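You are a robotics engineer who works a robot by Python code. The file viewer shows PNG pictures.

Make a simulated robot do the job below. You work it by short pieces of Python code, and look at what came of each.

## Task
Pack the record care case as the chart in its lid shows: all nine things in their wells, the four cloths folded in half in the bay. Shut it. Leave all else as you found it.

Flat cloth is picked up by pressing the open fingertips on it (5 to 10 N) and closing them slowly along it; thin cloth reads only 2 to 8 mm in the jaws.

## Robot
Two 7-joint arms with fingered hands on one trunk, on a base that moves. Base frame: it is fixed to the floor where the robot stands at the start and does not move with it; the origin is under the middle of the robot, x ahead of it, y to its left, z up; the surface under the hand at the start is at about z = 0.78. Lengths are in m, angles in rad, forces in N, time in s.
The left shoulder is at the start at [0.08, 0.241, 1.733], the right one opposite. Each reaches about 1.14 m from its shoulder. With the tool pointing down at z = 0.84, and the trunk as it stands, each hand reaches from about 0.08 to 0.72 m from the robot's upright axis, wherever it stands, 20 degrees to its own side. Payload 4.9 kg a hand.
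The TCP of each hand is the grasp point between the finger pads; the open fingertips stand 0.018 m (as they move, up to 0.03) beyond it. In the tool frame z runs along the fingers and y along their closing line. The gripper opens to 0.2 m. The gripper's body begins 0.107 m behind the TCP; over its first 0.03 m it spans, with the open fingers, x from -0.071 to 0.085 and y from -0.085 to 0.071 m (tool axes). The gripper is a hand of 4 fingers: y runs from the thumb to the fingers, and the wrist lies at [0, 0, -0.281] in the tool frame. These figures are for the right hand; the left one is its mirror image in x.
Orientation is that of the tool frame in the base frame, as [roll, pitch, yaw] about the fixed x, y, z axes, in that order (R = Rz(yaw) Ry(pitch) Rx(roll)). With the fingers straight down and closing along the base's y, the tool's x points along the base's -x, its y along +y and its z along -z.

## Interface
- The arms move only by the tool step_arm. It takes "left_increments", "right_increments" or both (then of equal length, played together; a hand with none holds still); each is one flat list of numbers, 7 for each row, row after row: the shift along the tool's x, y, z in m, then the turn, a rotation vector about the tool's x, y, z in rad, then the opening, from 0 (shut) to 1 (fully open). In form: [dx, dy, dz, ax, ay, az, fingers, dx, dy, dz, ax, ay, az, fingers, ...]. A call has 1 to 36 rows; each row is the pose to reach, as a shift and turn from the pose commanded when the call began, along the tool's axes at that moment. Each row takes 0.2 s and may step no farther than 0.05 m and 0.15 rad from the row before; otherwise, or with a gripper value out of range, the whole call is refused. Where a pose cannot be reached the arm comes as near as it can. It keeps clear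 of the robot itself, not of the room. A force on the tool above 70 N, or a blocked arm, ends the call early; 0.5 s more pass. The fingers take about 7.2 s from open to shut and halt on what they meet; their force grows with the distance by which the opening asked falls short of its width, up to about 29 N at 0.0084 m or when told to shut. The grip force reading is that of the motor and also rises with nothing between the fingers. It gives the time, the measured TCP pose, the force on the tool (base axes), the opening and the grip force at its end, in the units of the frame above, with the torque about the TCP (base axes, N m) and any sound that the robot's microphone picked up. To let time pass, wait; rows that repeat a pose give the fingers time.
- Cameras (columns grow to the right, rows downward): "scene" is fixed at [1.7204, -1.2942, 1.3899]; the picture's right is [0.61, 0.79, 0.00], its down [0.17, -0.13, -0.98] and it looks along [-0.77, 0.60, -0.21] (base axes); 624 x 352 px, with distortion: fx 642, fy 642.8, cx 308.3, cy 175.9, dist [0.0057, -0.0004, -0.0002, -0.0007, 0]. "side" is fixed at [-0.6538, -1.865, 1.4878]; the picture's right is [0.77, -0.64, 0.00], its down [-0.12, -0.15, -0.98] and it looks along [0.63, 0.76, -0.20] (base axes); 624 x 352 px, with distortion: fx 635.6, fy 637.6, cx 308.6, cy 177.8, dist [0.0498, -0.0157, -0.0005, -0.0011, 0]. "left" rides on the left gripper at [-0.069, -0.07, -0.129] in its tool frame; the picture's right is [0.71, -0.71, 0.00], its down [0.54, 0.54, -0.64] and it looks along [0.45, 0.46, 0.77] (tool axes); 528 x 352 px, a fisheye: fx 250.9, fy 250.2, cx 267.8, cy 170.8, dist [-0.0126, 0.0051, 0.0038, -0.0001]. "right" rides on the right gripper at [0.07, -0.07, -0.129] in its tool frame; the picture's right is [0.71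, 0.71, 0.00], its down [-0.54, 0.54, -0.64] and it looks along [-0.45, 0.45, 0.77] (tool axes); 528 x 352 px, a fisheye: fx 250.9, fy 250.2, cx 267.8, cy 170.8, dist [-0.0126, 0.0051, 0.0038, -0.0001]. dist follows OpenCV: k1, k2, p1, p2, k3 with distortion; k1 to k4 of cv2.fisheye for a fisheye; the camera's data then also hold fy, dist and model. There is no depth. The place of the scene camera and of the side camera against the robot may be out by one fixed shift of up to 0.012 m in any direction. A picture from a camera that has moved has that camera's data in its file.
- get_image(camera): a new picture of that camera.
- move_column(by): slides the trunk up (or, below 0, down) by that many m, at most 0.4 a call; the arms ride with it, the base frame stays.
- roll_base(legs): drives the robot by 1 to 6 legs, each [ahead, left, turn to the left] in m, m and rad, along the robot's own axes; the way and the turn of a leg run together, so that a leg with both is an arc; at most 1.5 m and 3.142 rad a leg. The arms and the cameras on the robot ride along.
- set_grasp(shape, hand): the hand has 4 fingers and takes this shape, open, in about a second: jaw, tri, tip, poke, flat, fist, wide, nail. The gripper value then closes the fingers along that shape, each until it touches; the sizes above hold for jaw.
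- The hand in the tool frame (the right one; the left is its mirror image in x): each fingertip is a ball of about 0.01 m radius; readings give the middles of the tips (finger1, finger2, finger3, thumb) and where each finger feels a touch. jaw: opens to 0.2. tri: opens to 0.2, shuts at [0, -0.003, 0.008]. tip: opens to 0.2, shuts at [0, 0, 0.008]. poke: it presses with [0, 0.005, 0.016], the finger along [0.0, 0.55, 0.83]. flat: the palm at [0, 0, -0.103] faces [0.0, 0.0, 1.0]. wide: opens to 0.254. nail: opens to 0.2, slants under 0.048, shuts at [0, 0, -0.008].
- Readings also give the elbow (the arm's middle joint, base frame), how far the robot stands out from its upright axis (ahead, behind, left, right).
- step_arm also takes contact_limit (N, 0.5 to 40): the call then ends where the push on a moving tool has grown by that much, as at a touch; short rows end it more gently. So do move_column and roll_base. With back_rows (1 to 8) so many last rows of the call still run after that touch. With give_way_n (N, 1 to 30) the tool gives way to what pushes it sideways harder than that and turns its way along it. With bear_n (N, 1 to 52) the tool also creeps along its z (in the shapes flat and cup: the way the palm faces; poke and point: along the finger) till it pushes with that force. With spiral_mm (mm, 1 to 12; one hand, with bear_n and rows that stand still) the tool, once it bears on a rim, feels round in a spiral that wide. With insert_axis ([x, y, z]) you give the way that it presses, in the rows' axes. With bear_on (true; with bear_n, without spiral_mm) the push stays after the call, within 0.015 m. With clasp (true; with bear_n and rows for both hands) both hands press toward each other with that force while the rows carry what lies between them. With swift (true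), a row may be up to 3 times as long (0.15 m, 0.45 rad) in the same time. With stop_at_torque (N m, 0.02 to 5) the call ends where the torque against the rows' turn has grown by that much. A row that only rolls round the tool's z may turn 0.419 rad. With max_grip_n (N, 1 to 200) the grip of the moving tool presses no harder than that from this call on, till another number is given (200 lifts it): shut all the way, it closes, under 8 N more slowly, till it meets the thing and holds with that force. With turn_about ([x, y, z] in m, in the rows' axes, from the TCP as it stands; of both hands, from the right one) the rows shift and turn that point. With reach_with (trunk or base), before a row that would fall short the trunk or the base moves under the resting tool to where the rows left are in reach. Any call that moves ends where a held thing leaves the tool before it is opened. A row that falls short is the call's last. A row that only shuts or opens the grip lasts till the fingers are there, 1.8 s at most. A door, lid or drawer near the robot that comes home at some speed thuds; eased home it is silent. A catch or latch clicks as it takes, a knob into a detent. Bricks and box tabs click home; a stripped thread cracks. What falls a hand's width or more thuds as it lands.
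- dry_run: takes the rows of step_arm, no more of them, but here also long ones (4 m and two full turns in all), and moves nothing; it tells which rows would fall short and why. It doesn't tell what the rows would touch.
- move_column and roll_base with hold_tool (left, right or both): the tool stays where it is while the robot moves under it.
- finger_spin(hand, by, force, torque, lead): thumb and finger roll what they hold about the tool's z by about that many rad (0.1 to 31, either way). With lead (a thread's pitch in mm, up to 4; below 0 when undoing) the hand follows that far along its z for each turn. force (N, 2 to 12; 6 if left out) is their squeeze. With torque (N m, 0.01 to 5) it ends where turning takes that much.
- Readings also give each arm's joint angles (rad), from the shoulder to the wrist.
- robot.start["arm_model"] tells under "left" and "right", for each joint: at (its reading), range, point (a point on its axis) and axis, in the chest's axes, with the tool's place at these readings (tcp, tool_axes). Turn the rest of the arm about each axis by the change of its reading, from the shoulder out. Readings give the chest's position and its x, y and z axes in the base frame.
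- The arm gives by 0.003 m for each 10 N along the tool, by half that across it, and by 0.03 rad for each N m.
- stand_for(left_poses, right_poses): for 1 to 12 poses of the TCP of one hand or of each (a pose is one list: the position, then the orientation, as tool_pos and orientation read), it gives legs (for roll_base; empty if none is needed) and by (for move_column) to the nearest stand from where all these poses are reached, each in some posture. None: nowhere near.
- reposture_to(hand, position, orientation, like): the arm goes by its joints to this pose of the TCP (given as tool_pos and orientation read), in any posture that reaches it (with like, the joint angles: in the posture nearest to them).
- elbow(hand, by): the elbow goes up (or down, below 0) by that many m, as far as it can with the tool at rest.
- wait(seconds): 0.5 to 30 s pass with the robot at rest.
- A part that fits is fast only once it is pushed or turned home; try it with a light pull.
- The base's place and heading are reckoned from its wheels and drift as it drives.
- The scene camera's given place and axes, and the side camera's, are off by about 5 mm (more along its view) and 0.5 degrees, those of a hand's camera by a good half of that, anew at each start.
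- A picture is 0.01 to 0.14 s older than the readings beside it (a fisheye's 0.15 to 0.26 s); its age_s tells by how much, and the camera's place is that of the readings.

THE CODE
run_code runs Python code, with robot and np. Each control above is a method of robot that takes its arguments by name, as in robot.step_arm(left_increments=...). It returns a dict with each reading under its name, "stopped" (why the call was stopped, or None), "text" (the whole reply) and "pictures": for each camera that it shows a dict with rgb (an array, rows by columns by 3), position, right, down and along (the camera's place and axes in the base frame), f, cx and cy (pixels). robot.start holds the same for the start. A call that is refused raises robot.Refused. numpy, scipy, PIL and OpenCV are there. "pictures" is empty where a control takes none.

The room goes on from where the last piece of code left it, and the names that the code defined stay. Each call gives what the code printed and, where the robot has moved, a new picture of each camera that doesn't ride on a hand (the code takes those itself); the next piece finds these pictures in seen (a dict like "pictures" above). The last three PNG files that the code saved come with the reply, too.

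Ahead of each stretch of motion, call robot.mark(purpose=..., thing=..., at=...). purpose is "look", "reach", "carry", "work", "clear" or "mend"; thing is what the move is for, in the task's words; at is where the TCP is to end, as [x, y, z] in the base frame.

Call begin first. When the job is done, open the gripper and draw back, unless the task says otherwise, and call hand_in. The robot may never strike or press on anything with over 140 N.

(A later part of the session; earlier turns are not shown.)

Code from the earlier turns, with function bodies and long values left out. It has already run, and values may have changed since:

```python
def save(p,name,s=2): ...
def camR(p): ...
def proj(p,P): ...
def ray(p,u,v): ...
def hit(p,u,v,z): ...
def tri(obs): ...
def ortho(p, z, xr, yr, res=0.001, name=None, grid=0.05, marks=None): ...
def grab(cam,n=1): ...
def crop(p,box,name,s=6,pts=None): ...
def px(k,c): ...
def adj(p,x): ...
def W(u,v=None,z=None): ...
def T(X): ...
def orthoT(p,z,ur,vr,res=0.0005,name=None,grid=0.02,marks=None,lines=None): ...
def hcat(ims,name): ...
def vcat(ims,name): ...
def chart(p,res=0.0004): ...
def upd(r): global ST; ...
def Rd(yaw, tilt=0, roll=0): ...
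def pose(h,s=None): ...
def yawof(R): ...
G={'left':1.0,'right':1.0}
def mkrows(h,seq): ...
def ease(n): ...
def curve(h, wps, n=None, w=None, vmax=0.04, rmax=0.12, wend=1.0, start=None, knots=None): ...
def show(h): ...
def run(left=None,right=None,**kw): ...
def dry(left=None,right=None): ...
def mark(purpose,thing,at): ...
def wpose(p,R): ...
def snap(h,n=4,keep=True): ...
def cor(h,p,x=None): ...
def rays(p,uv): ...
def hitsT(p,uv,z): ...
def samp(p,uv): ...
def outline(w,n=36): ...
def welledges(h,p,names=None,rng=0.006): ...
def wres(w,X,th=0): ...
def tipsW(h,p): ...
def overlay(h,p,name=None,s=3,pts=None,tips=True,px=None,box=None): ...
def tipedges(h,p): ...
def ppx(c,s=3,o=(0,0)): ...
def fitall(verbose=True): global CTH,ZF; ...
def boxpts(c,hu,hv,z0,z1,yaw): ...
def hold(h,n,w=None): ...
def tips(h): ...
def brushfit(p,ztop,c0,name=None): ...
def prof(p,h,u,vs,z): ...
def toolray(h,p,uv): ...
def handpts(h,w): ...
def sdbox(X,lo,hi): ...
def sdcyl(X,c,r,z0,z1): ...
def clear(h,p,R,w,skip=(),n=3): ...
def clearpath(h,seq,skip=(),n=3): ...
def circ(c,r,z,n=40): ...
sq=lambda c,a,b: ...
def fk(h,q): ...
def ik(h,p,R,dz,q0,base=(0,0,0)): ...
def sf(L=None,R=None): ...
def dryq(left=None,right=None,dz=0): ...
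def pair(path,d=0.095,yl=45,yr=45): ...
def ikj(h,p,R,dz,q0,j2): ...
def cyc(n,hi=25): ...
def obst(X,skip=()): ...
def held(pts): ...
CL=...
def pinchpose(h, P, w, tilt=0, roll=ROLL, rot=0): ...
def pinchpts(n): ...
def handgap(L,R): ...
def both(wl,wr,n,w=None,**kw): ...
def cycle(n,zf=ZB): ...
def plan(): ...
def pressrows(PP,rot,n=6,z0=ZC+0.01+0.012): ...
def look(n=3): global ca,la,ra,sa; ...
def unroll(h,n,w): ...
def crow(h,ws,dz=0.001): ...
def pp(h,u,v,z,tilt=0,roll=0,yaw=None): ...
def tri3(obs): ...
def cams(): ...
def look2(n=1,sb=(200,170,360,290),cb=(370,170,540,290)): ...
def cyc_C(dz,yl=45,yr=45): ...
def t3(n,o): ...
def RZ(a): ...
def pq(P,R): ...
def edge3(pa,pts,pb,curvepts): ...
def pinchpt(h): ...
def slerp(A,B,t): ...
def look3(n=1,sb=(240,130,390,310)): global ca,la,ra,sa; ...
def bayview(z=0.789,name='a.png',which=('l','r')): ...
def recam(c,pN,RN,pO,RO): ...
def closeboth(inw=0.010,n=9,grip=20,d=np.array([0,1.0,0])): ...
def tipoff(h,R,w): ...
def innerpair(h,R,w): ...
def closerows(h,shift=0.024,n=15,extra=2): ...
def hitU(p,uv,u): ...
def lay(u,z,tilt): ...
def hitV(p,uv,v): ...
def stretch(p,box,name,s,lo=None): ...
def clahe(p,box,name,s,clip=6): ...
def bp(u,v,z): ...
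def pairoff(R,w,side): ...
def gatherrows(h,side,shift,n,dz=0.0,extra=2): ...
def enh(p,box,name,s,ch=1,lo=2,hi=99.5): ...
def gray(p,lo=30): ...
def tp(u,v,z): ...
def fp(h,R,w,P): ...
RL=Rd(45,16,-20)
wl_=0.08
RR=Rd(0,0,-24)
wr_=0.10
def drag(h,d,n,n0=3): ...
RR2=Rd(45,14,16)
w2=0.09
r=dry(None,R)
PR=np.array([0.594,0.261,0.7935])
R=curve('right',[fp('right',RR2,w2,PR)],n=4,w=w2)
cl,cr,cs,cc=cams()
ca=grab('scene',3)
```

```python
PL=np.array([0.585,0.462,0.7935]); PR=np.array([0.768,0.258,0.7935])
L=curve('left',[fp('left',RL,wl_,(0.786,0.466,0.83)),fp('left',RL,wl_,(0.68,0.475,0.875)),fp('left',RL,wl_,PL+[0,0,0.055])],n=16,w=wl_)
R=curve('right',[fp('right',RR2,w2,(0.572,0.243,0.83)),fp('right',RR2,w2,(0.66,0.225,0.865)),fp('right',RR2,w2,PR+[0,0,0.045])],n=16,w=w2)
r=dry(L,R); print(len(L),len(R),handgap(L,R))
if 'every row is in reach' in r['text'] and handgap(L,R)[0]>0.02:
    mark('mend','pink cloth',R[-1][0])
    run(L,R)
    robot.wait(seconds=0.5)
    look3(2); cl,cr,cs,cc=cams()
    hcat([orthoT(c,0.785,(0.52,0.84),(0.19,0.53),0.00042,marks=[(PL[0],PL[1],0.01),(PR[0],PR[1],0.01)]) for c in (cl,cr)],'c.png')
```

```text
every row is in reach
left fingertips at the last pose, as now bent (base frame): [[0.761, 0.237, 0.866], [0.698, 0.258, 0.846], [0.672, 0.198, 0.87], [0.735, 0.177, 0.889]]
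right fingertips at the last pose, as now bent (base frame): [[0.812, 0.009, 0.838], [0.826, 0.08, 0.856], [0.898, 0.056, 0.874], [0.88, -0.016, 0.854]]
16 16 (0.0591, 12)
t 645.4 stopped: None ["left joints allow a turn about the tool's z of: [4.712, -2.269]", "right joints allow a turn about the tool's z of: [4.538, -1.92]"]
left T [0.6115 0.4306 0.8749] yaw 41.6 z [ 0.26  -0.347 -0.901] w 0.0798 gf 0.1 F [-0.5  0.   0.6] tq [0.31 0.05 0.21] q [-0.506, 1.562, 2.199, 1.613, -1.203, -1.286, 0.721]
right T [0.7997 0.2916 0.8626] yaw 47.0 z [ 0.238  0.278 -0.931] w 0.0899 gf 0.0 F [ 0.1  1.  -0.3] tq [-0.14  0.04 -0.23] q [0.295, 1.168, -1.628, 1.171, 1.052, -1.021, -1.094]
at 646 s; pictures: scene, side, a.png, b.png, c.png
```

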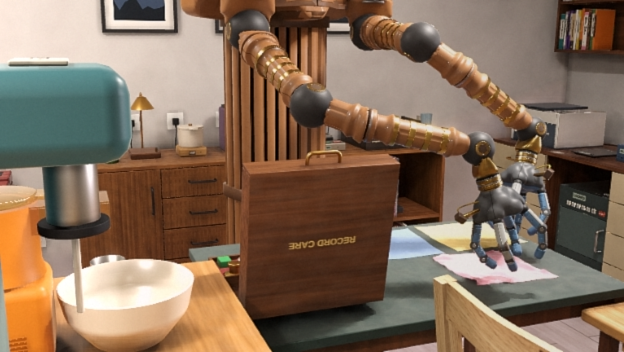

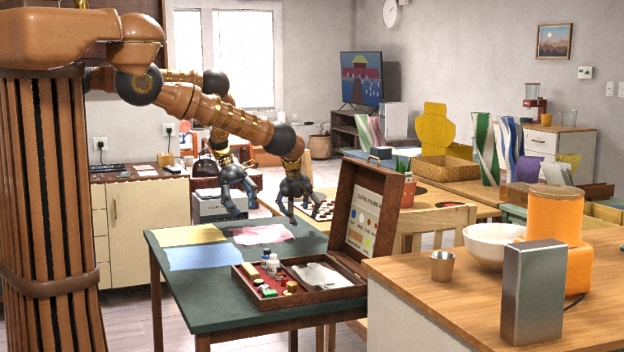

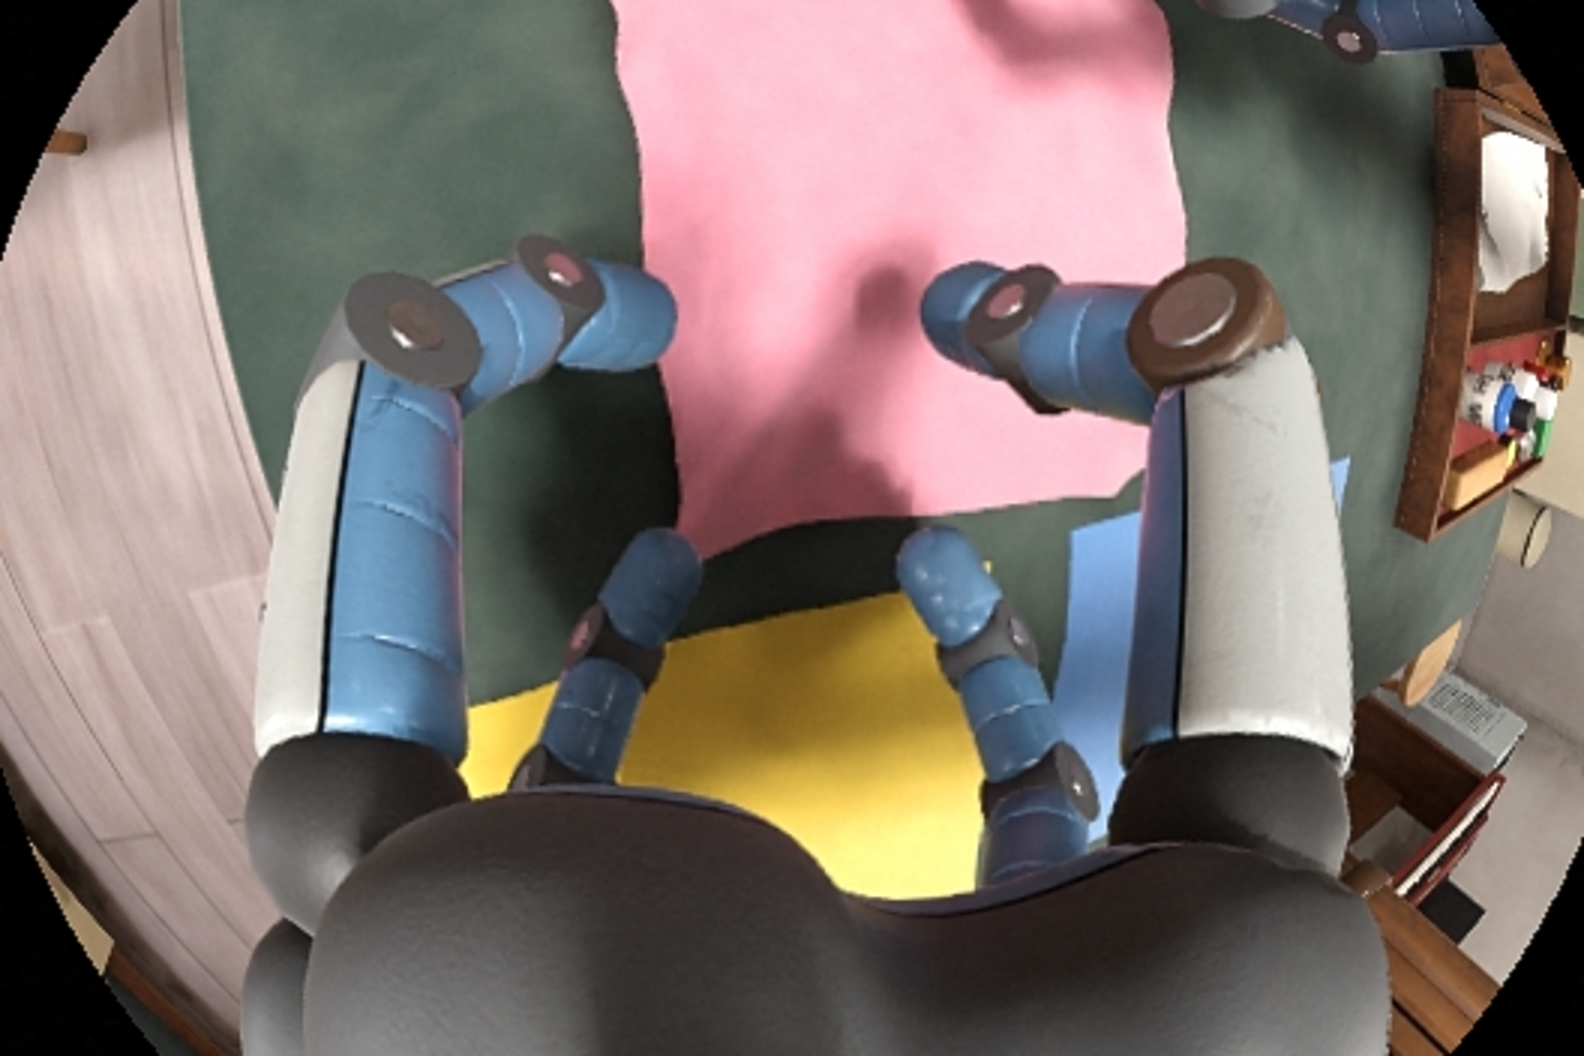

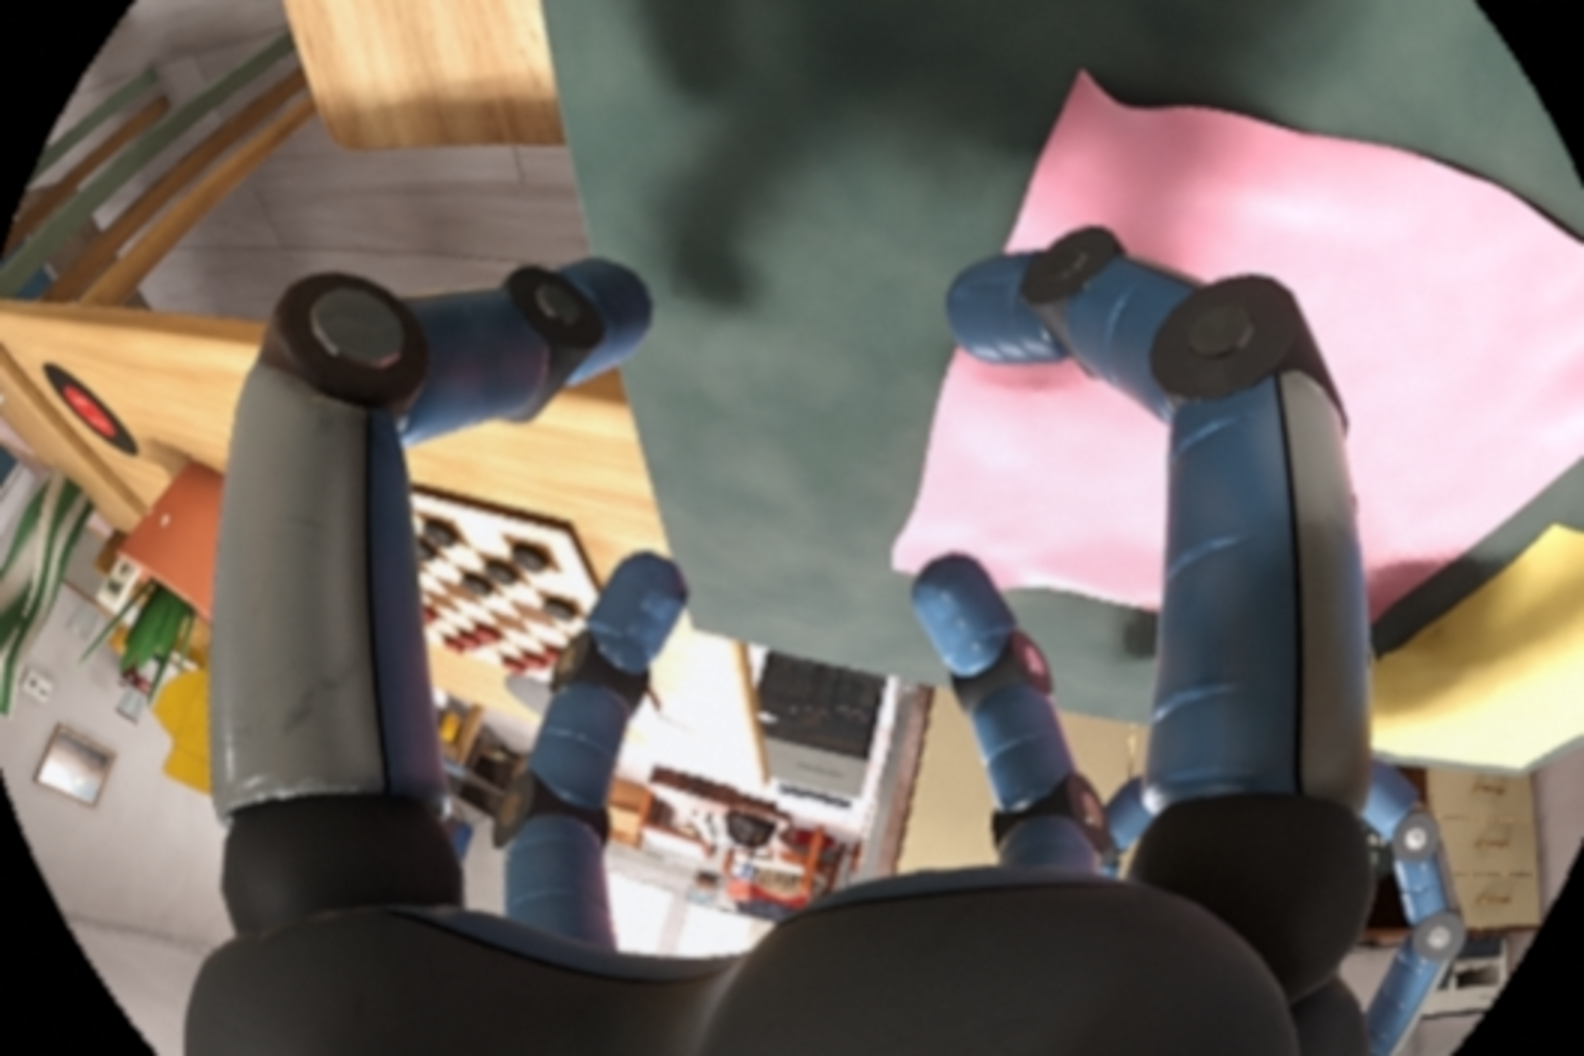

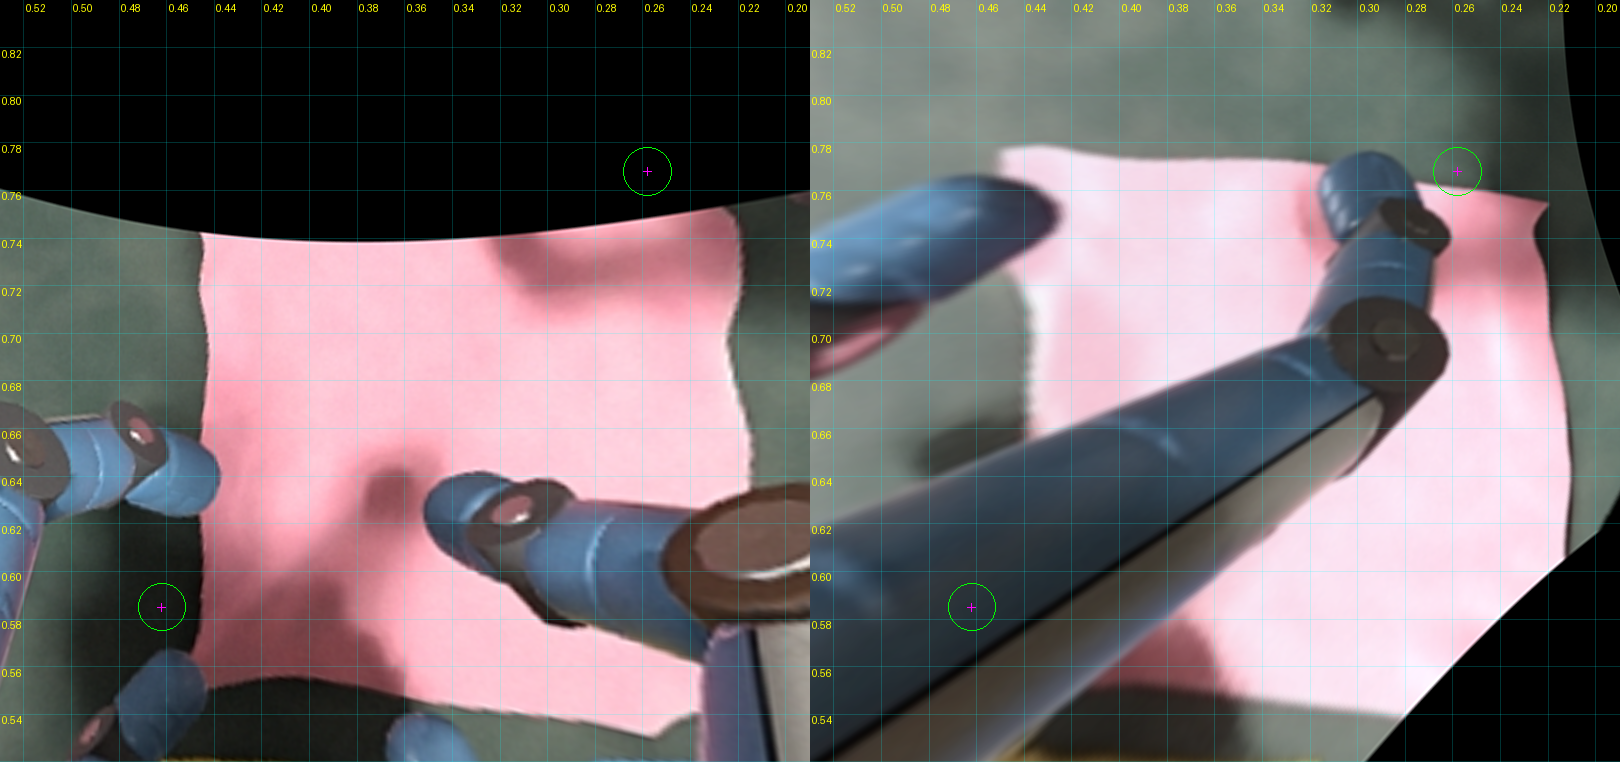

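```python
print(CL,{k:round(float(np.linalg.norm(np.array(v[0])-np.array(v[1]))),3) for k,v in CL.items()})
la=snap('left',6,keep=False); ra=snap('right',6,keep=False); ca=grab('scene',8); sa=grab('side',8)
enh(la,(190,0,410,200),'a.png',6,lo=15)
enh(ra,(285,15,528,215),'b.png',6,lo=15)
vcat([crop(sa,(215,215,305,252),None,16),crop(ca,(425,240,565,295),None,10)],'c.png')
```

```text
{'white': ((0.668, 0.283), (0.672, 0.031)), 'pink': ((0.674, 0.568), (0.666, 0.315)), 'yellow': ((0.382, 0.569), (0.386, 0.315)), 'blue': ((0.391, 0.284), (0.3775, 0.029))} {'white': 0.252, 'pink': 0.253, 'yellow': 0.254, 'blue': 0.255}
at 646 s; pictures: a.png, b.png, c.png
```

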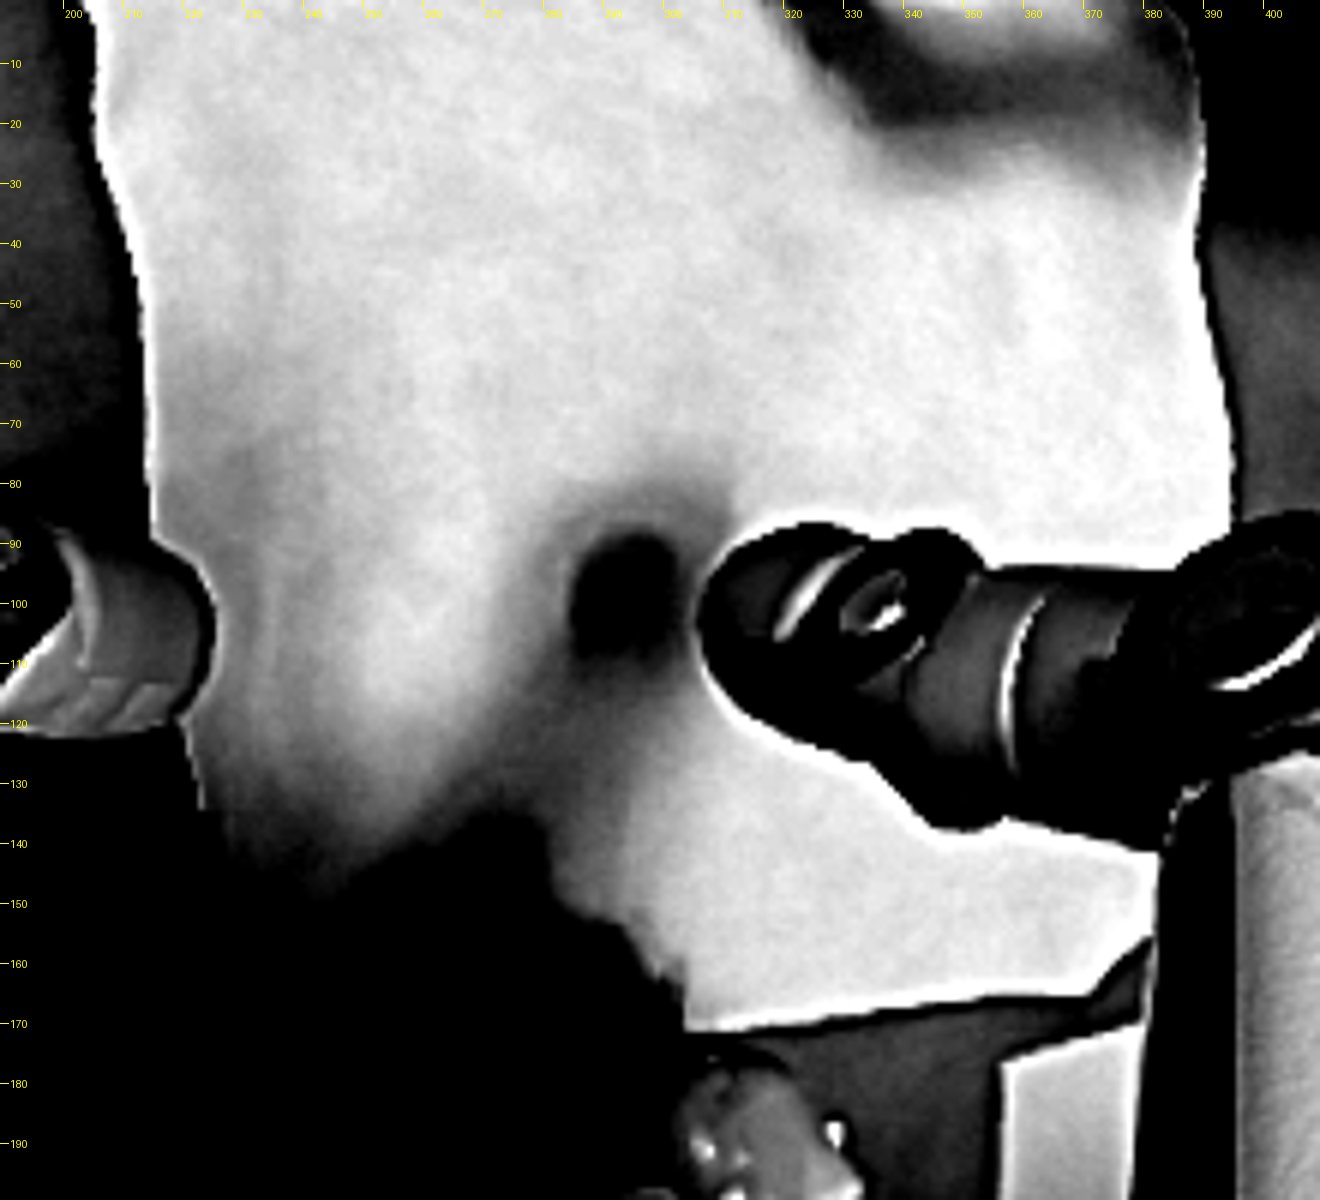

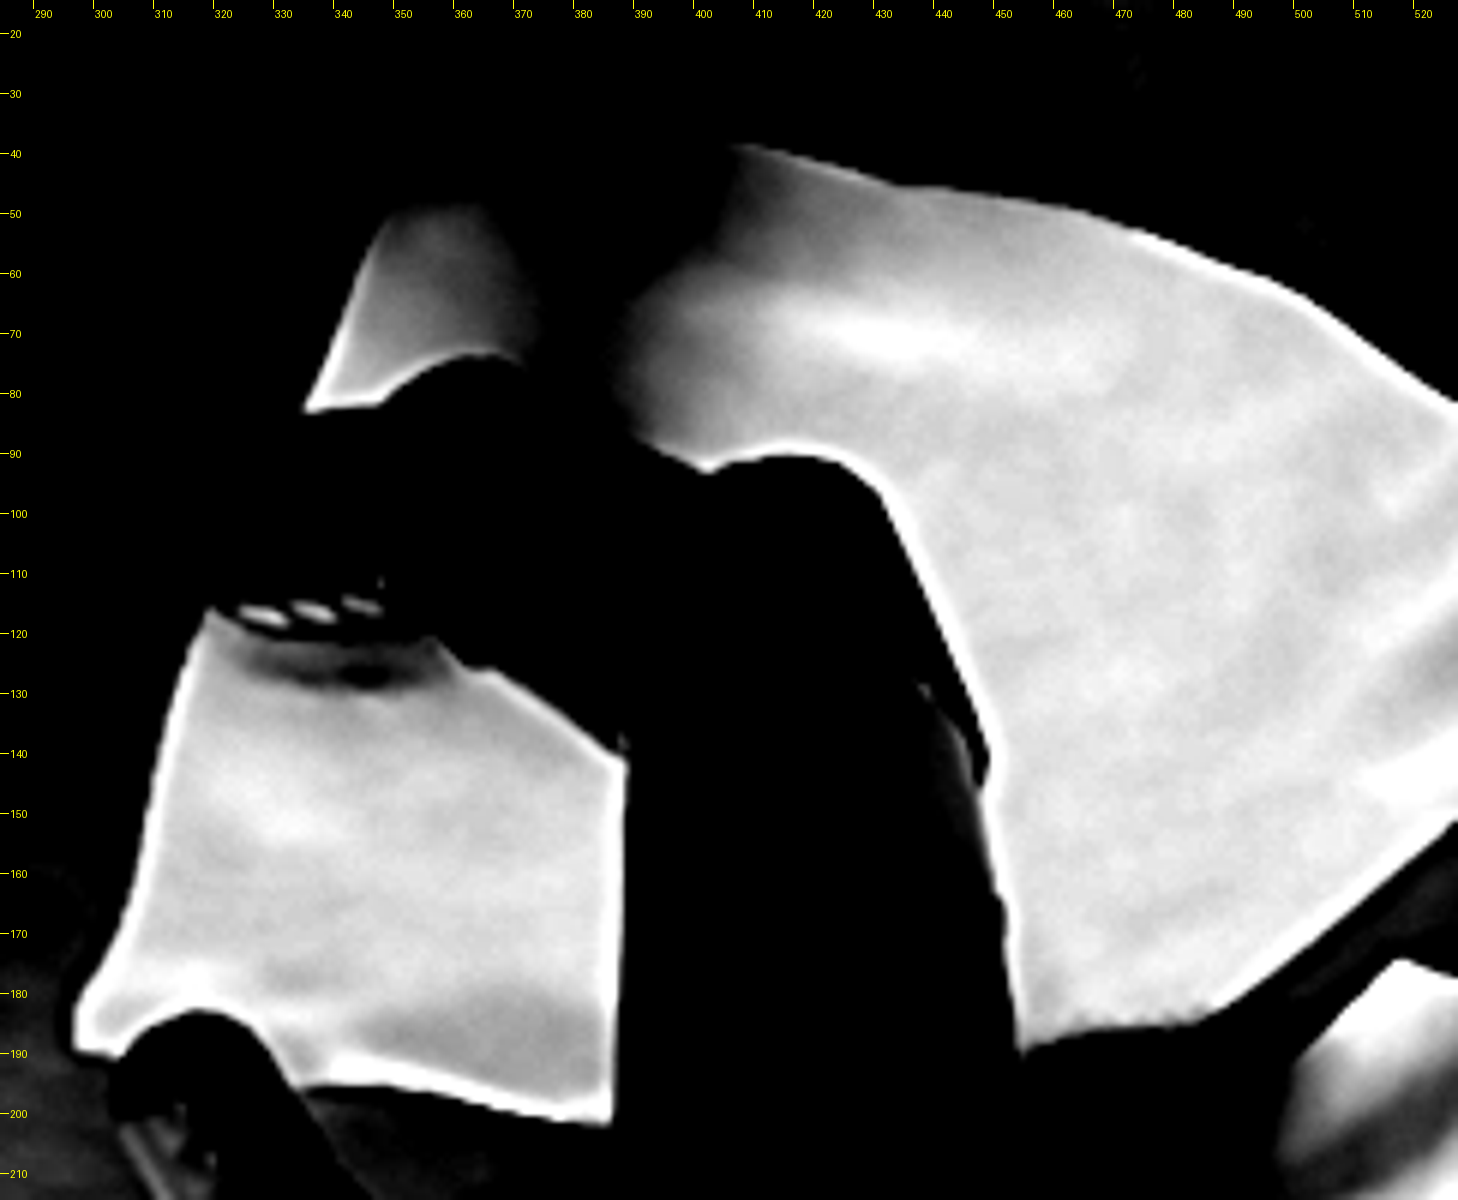

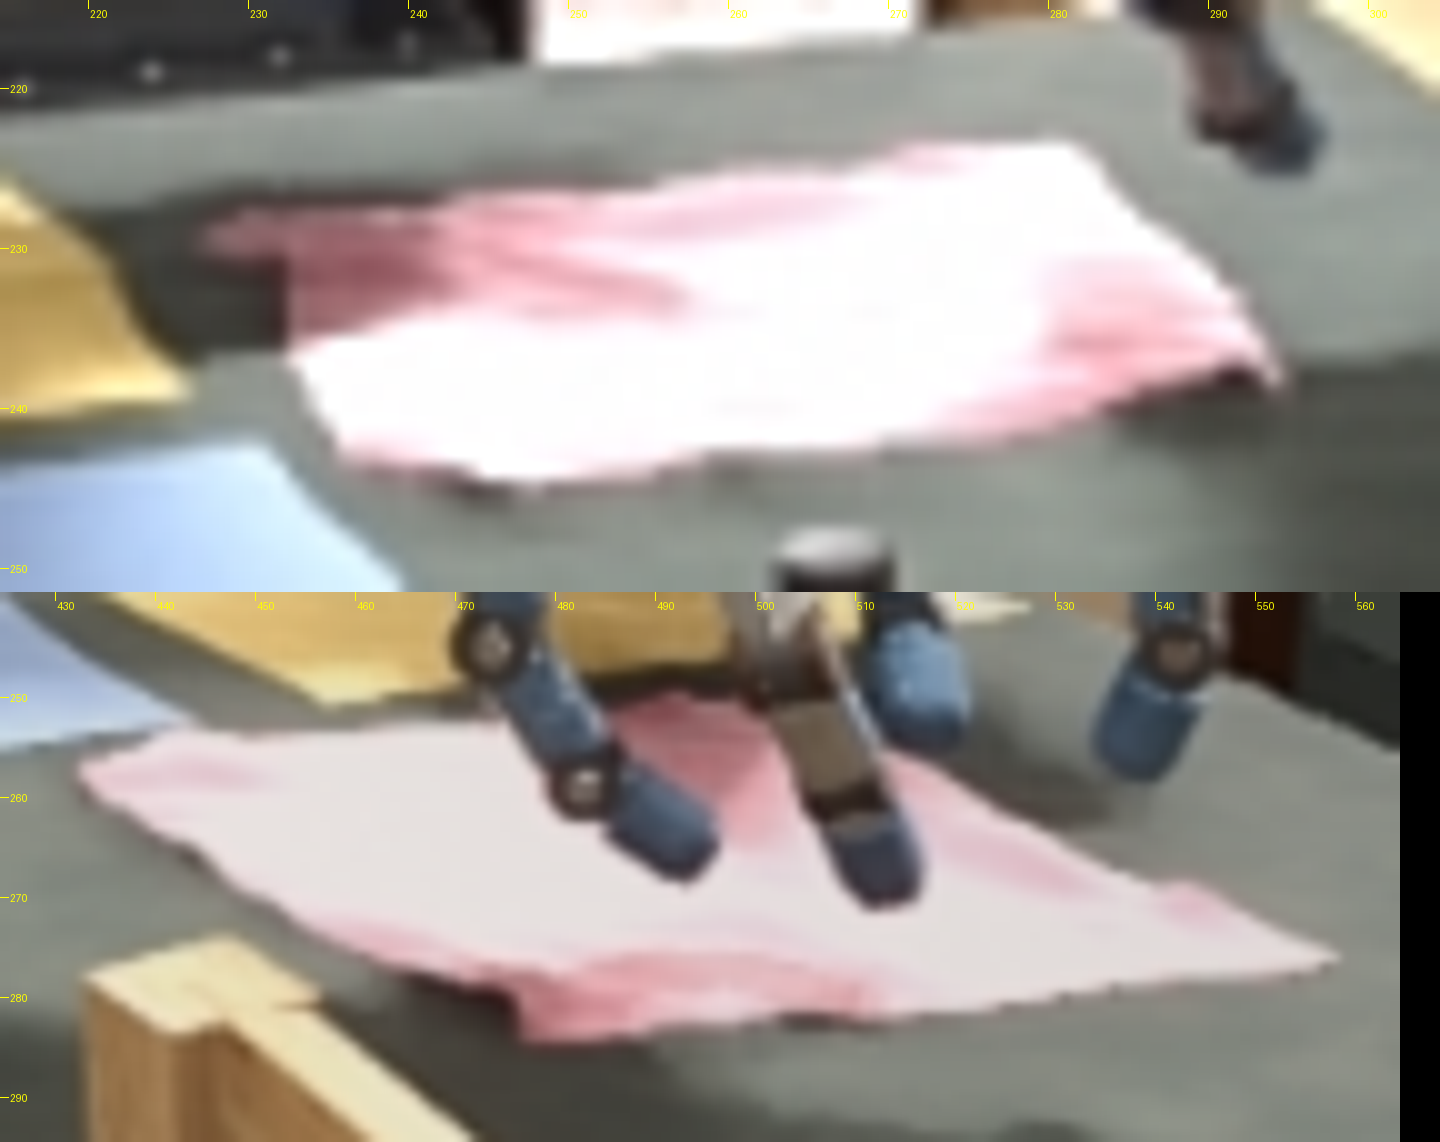

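```python
def gpose(h,P,w,roll,yaw=45,tilt=0):
    Rm=Rd(yaw,tilt,roll if h=='left' else -roll); o,X=innerpair(h,Rm,w); return np.array(P,float)-o,Rm
wg=0.115
GL=np.array([0.657,0.423,0.7935]); GR=np.array([0.649,0.239,0.7935])
for roll in (6,5,4,3):
    A=gpose('left',GL,wg,roll); B=gpose('right',GR,wg,roll)
    Ae=gpose('left',GL+[0,0.004,0],0.0,roll); Be=gpose('right',GR+[0,-0.004,0],0.0,roll)
    t=dryq([A,Ae],[B,Be]); print(roll,t,handgap([(*Ae,0)],[(*Be,0)]))
L=curve('left',[gpose('left',GL+[0,0,0.06],wg,4)],n=14,w=wg)
R=curve('right',[gpose('right',GR+[0,0,0.06],wg,4)],n=14,w=wg)
r=dry(L,R); print(len(L),len(R),handgap(L,R))
```

```text
6 every row is in reach (0.0459, 0)
5 every row is in reach (0.0559, 0)
4 every row is in reach (0.066, 0)
3 every row is in reach (0.0709, 0)
every row is in reach
left fingertips at the last pose, as now bent (base frame): [[0.814, 0.267, 0.859], [0.748, 0.289, 0.859], [0.727, 0.223, 0.854], [0.794, 0.201, 0.854]]
right fingertips at the last pose, as now bent (base frame): [[0.627, -0.043, 0.86], [0.651, 0.031, 0.854], [0.725, 0.007, 0.853], [0.701, -0.067, 0.86]]
14 14 (0.0606, 3)
at 646 s; pictures: scene, side
```

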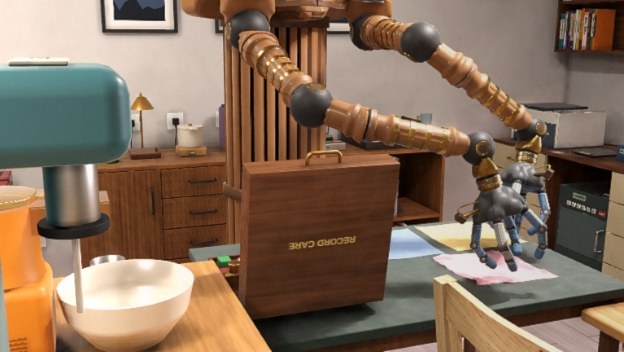

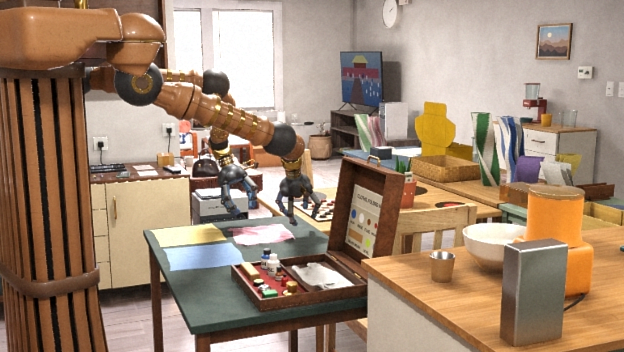

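```python
L=curve('left',[gpose('left',GL+[0,0,0.07],wg,6)],n=14,w=wg)
R=curve('right',[gpose('right',GR+[0,0,0.07],wg,6)],n=14,w=wg)
r=dry(L,R)
if 'every row is in reach' in r['text']:
    mark('reach','pink cloth',R[-1][0])
    run(L,R)
    robot.wait(seconds=0.5)
    look3(3); cl,cr,cs,cc=cams()
    mk=[(G_[0]+s*0.0477,G_[1],0.01) for G_ in (GL,GR) for s in (1,-1)]
    hcat([orthoT(c,0.783,(0.50,0.82),(0.17,0.50),0.00042,marks=mk) for c in (cl,cr)],'c.png')
```

```text
every row is in reach
left fingertips at the last pose, as now bent (base frame): [[0.814, 0.267, 0.872], [0.748, 0.289, 0.872], [0.727, 0.223, 0.865], [0.794, 0.2, 0.865]]
right fingertips at the last pose, as now bent (base frame): [[0.627, -0.042, 0.873], [0.651, 0.031, 0.864], [0.725, 0.007, 0.863], [0.701, -0.067, 0.872]]
t 649.1 stopped: None ["left joints allow a turn about the tool's z of: [4.363, -1.571]", "right joints allow a turn about the tool's z of: [4.363, -2.094]"]
left T [0.6572 0.4703 0.8761] yaw 44.9 z [-0.004  0.107 -0.994] w 0.1144 gf 0.2 F [-1.1 -0.9 -0.3] tq [ 0.13 -0.25  0.07] q [-0.677, 1.438, 1.969, 1.372, -1.571, -1.061, 1.337]
right T [0.649 0.192 0.876] yaw 44.7 z [ 0.001 -0.1   -0.995] w 0.1148 gf 0.1 F [ 0.8 -0.3  0.8] tq [ 0.07  0.23 -0.17] q [0.356, 1.215, -1.714, 1.473, 1.211, -1.503, -0.866]
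at 650 s; pictures: scene, side, a.png, b.png, c.png
```

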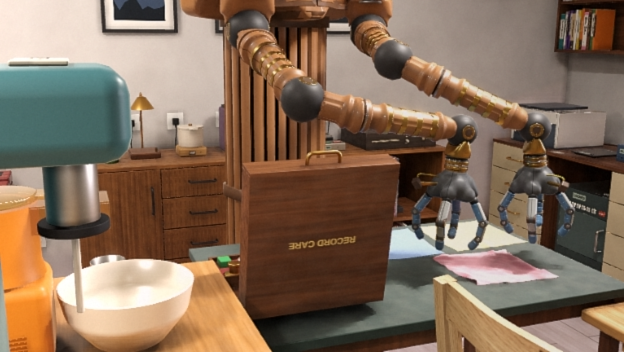

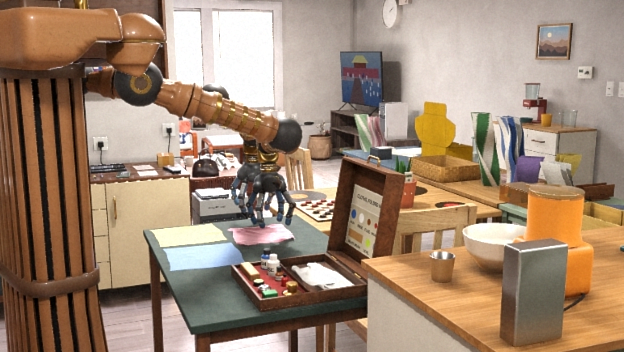

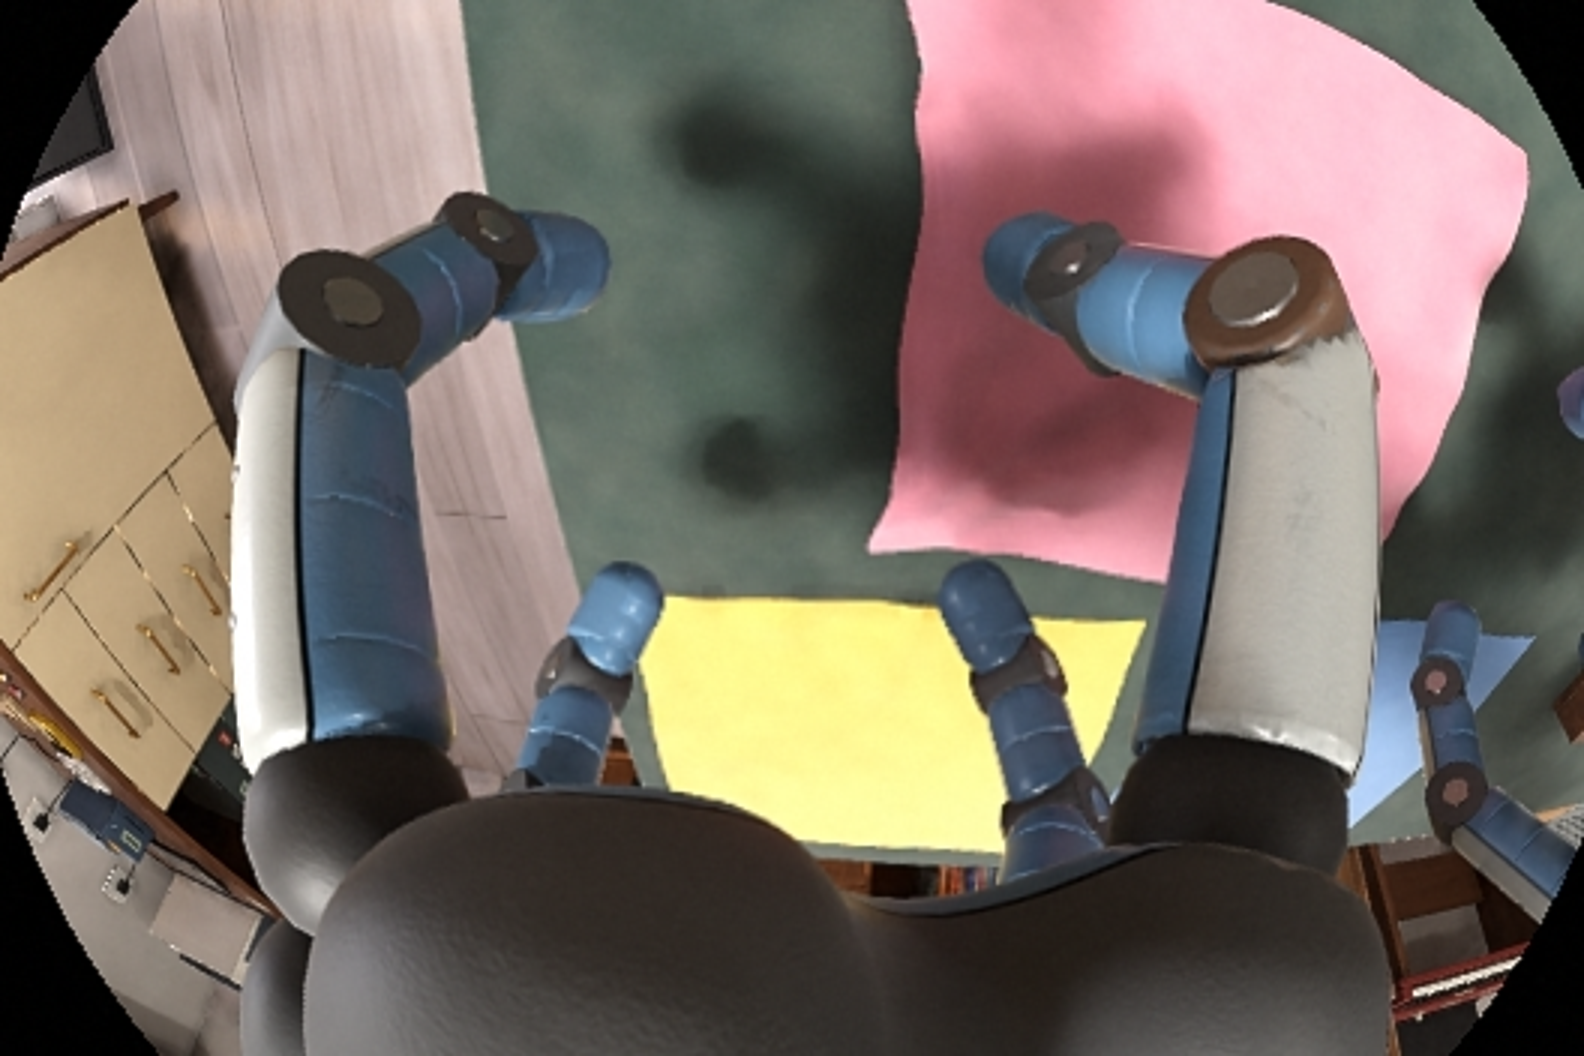

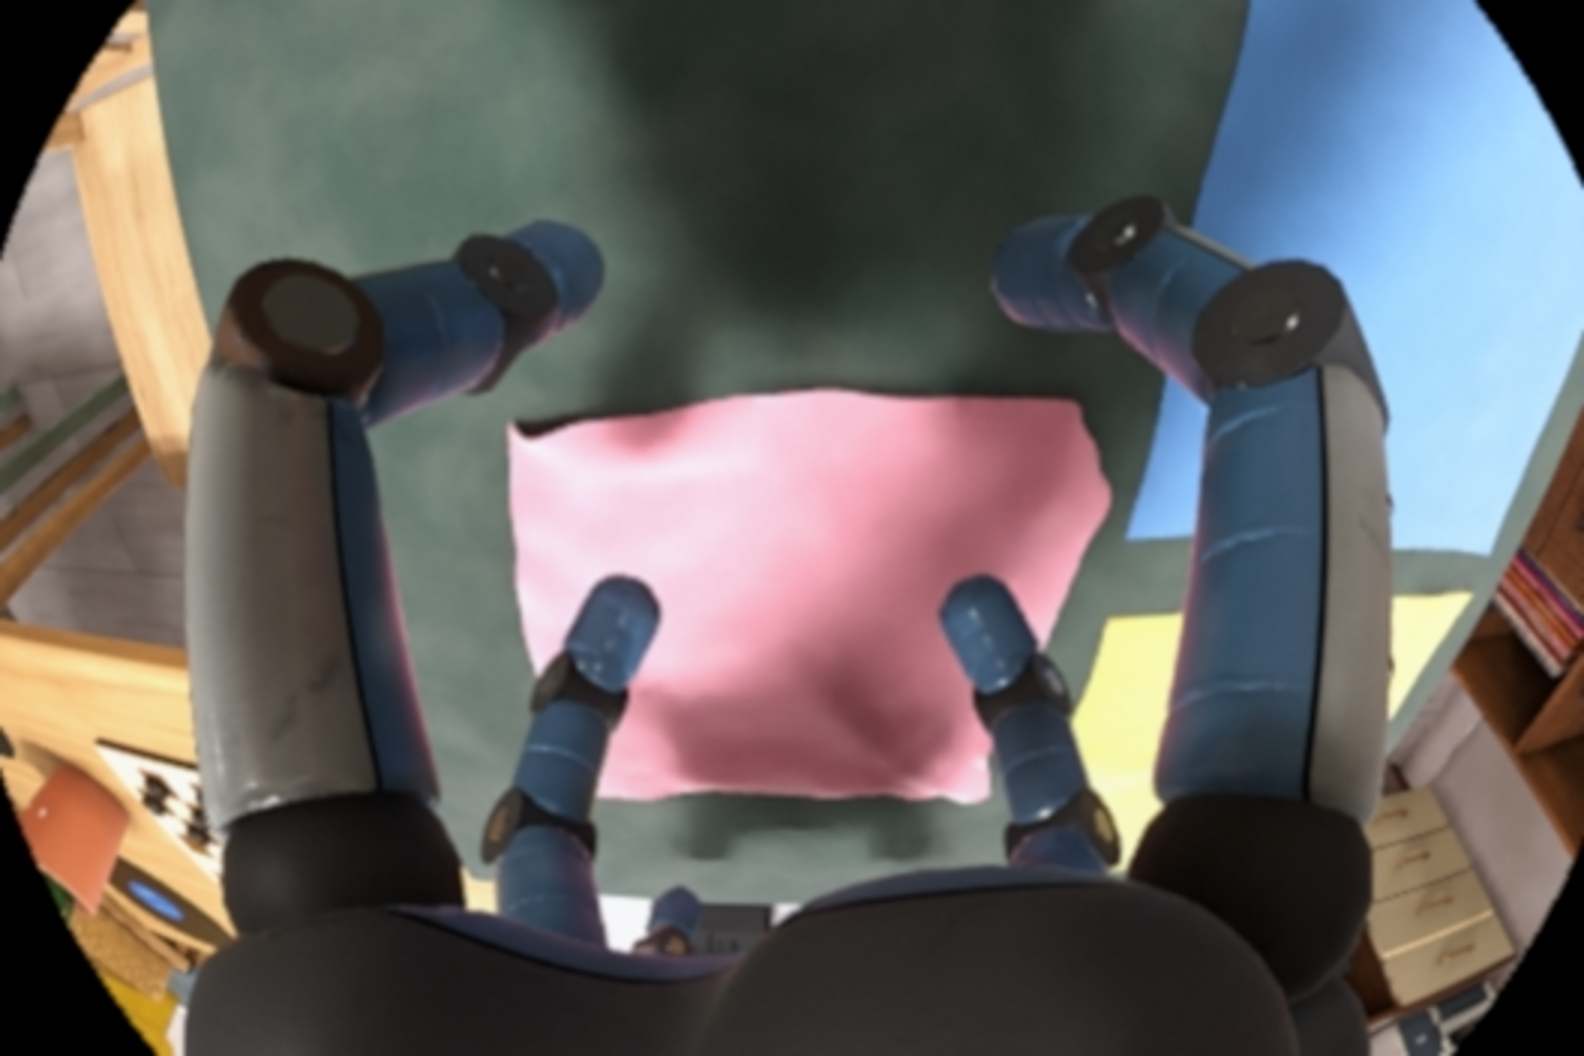

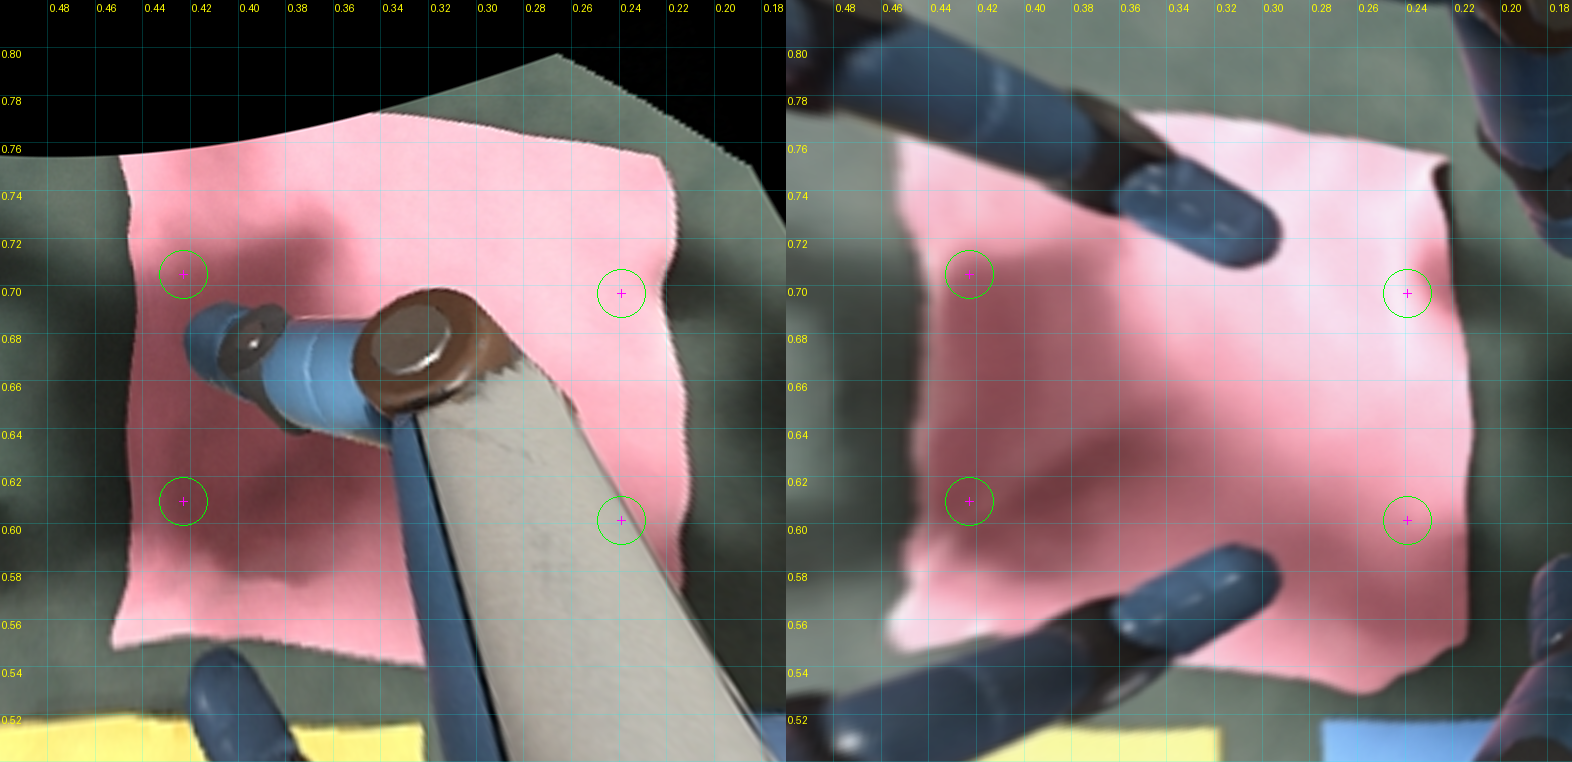

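```python
GL=np.array([0.662,0.421,0.7935]); GR=np.array([0.644,0.242,0.7935])
L=curve('left',[gpose('left',GL,wg,6,yaw=42)],n=7,w=wg)
R=curve('right',[gpose('right',GR,wg,6,yaw=42)],n=7,w=wg)
mark('reach','pink cloth',R[-1][0])
run(L,R)
def press(h,n=4,d=0.002):
    p,Rm=pose(h); return [(p+Rm[:,2]*d,Rm,G[h])]*n
run(press('left'),press('right'),bear_n=7)
print(tips('left').round(4),tips('right').round(4))
```

```text
t 651.3 stopped: None ["left joints allow a turn about the tool's z of: [4.363, -1.571]", "right joints allow a turn about the tool's z of: [4.363, -2.094]"]
left T [0.6646 0.4671 0.8065] yaw 42.0 z [-0.001  0.102 -0.995] w 0.1144 gf 0.0 F [-0.4  0.7  0.3] tq [-0.08 -0.01  0.26] q [-0.63, 1.335, 2.0, 1.229, -1.539, -1.005, 1.353]
right T [0.6418 0.1957 0.806 ] yaw 42.0 z [ 0.    -0.112 -0.994] w 0.1148 gf 0.1 F [0.7 0.8 0.8] tq [-0.19  0.22 -0.18] q [0.311, 1.138, -1.759, 1.361, 1.154, -1.422, -0.845]
t 652.4 stopped: None ['left_touch: [-, -, [0.0681, -0.0055, 0.0186], [0.0063, -0.0715, 0.0182]]', 'right_touch: [-, -, [-0.0669, 0.0068, 0.0196], -]', "left joints allow a turn about the tool's z of: [4.363, -1.571]", "right joints allow a turn about the tool's z of: [4.363, -2.094]"]
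left T [0.6651 0.4676 0.8038] yaw 42.0 z [-0.001  0.092 -0.996] w 0.1144 gf 0.0 F [-2.   0.6  7.8] tq [-0.48  0.02  0.09] q [-0.618, 1.33, 2.0, 1.208, -1.539, -1.012, 1.354]
right T [0.6417 0.1955 0.8041] yaw 42.0 z [-0.001 -0.101 -0.995] w 0.1148 gf 0.1 F [-0.5  0.6  6.1] tq [ 0.15  0.19 -0.15] q [0.316, 1.133, -1.759, 1.358, 1.152, -1.414, -0.852]
tips [[-0.0677, 0.0007, 0.0088], [-0.0003, 0.0672, 0.0082], [0.0672, 0.0, 0.0084], [0.0007, -0.0669, 0.0079]]
tips [[0.0665, 0.0004, 0.0081], [0.0002, 0.0674, 0.0078], [-0.0671, -0.0004, 0.0077], [0.0, -0.0668, 0.0076]]
[[0.7148 0.5141 0.7992]
 [0.6202 0.5182 0.8003]
 [0.6152 0.4235 0.7913]
 [0.7094 0.4184 0.7912]] [[0.5921 0.1506 0.8005]
 [0.5963 0.2443 0.7913]
 [0.6917 0.2392 0.7919]
 [0.6865 0.1454 0.8015]]
at 652 s; pictures: scene, side
```

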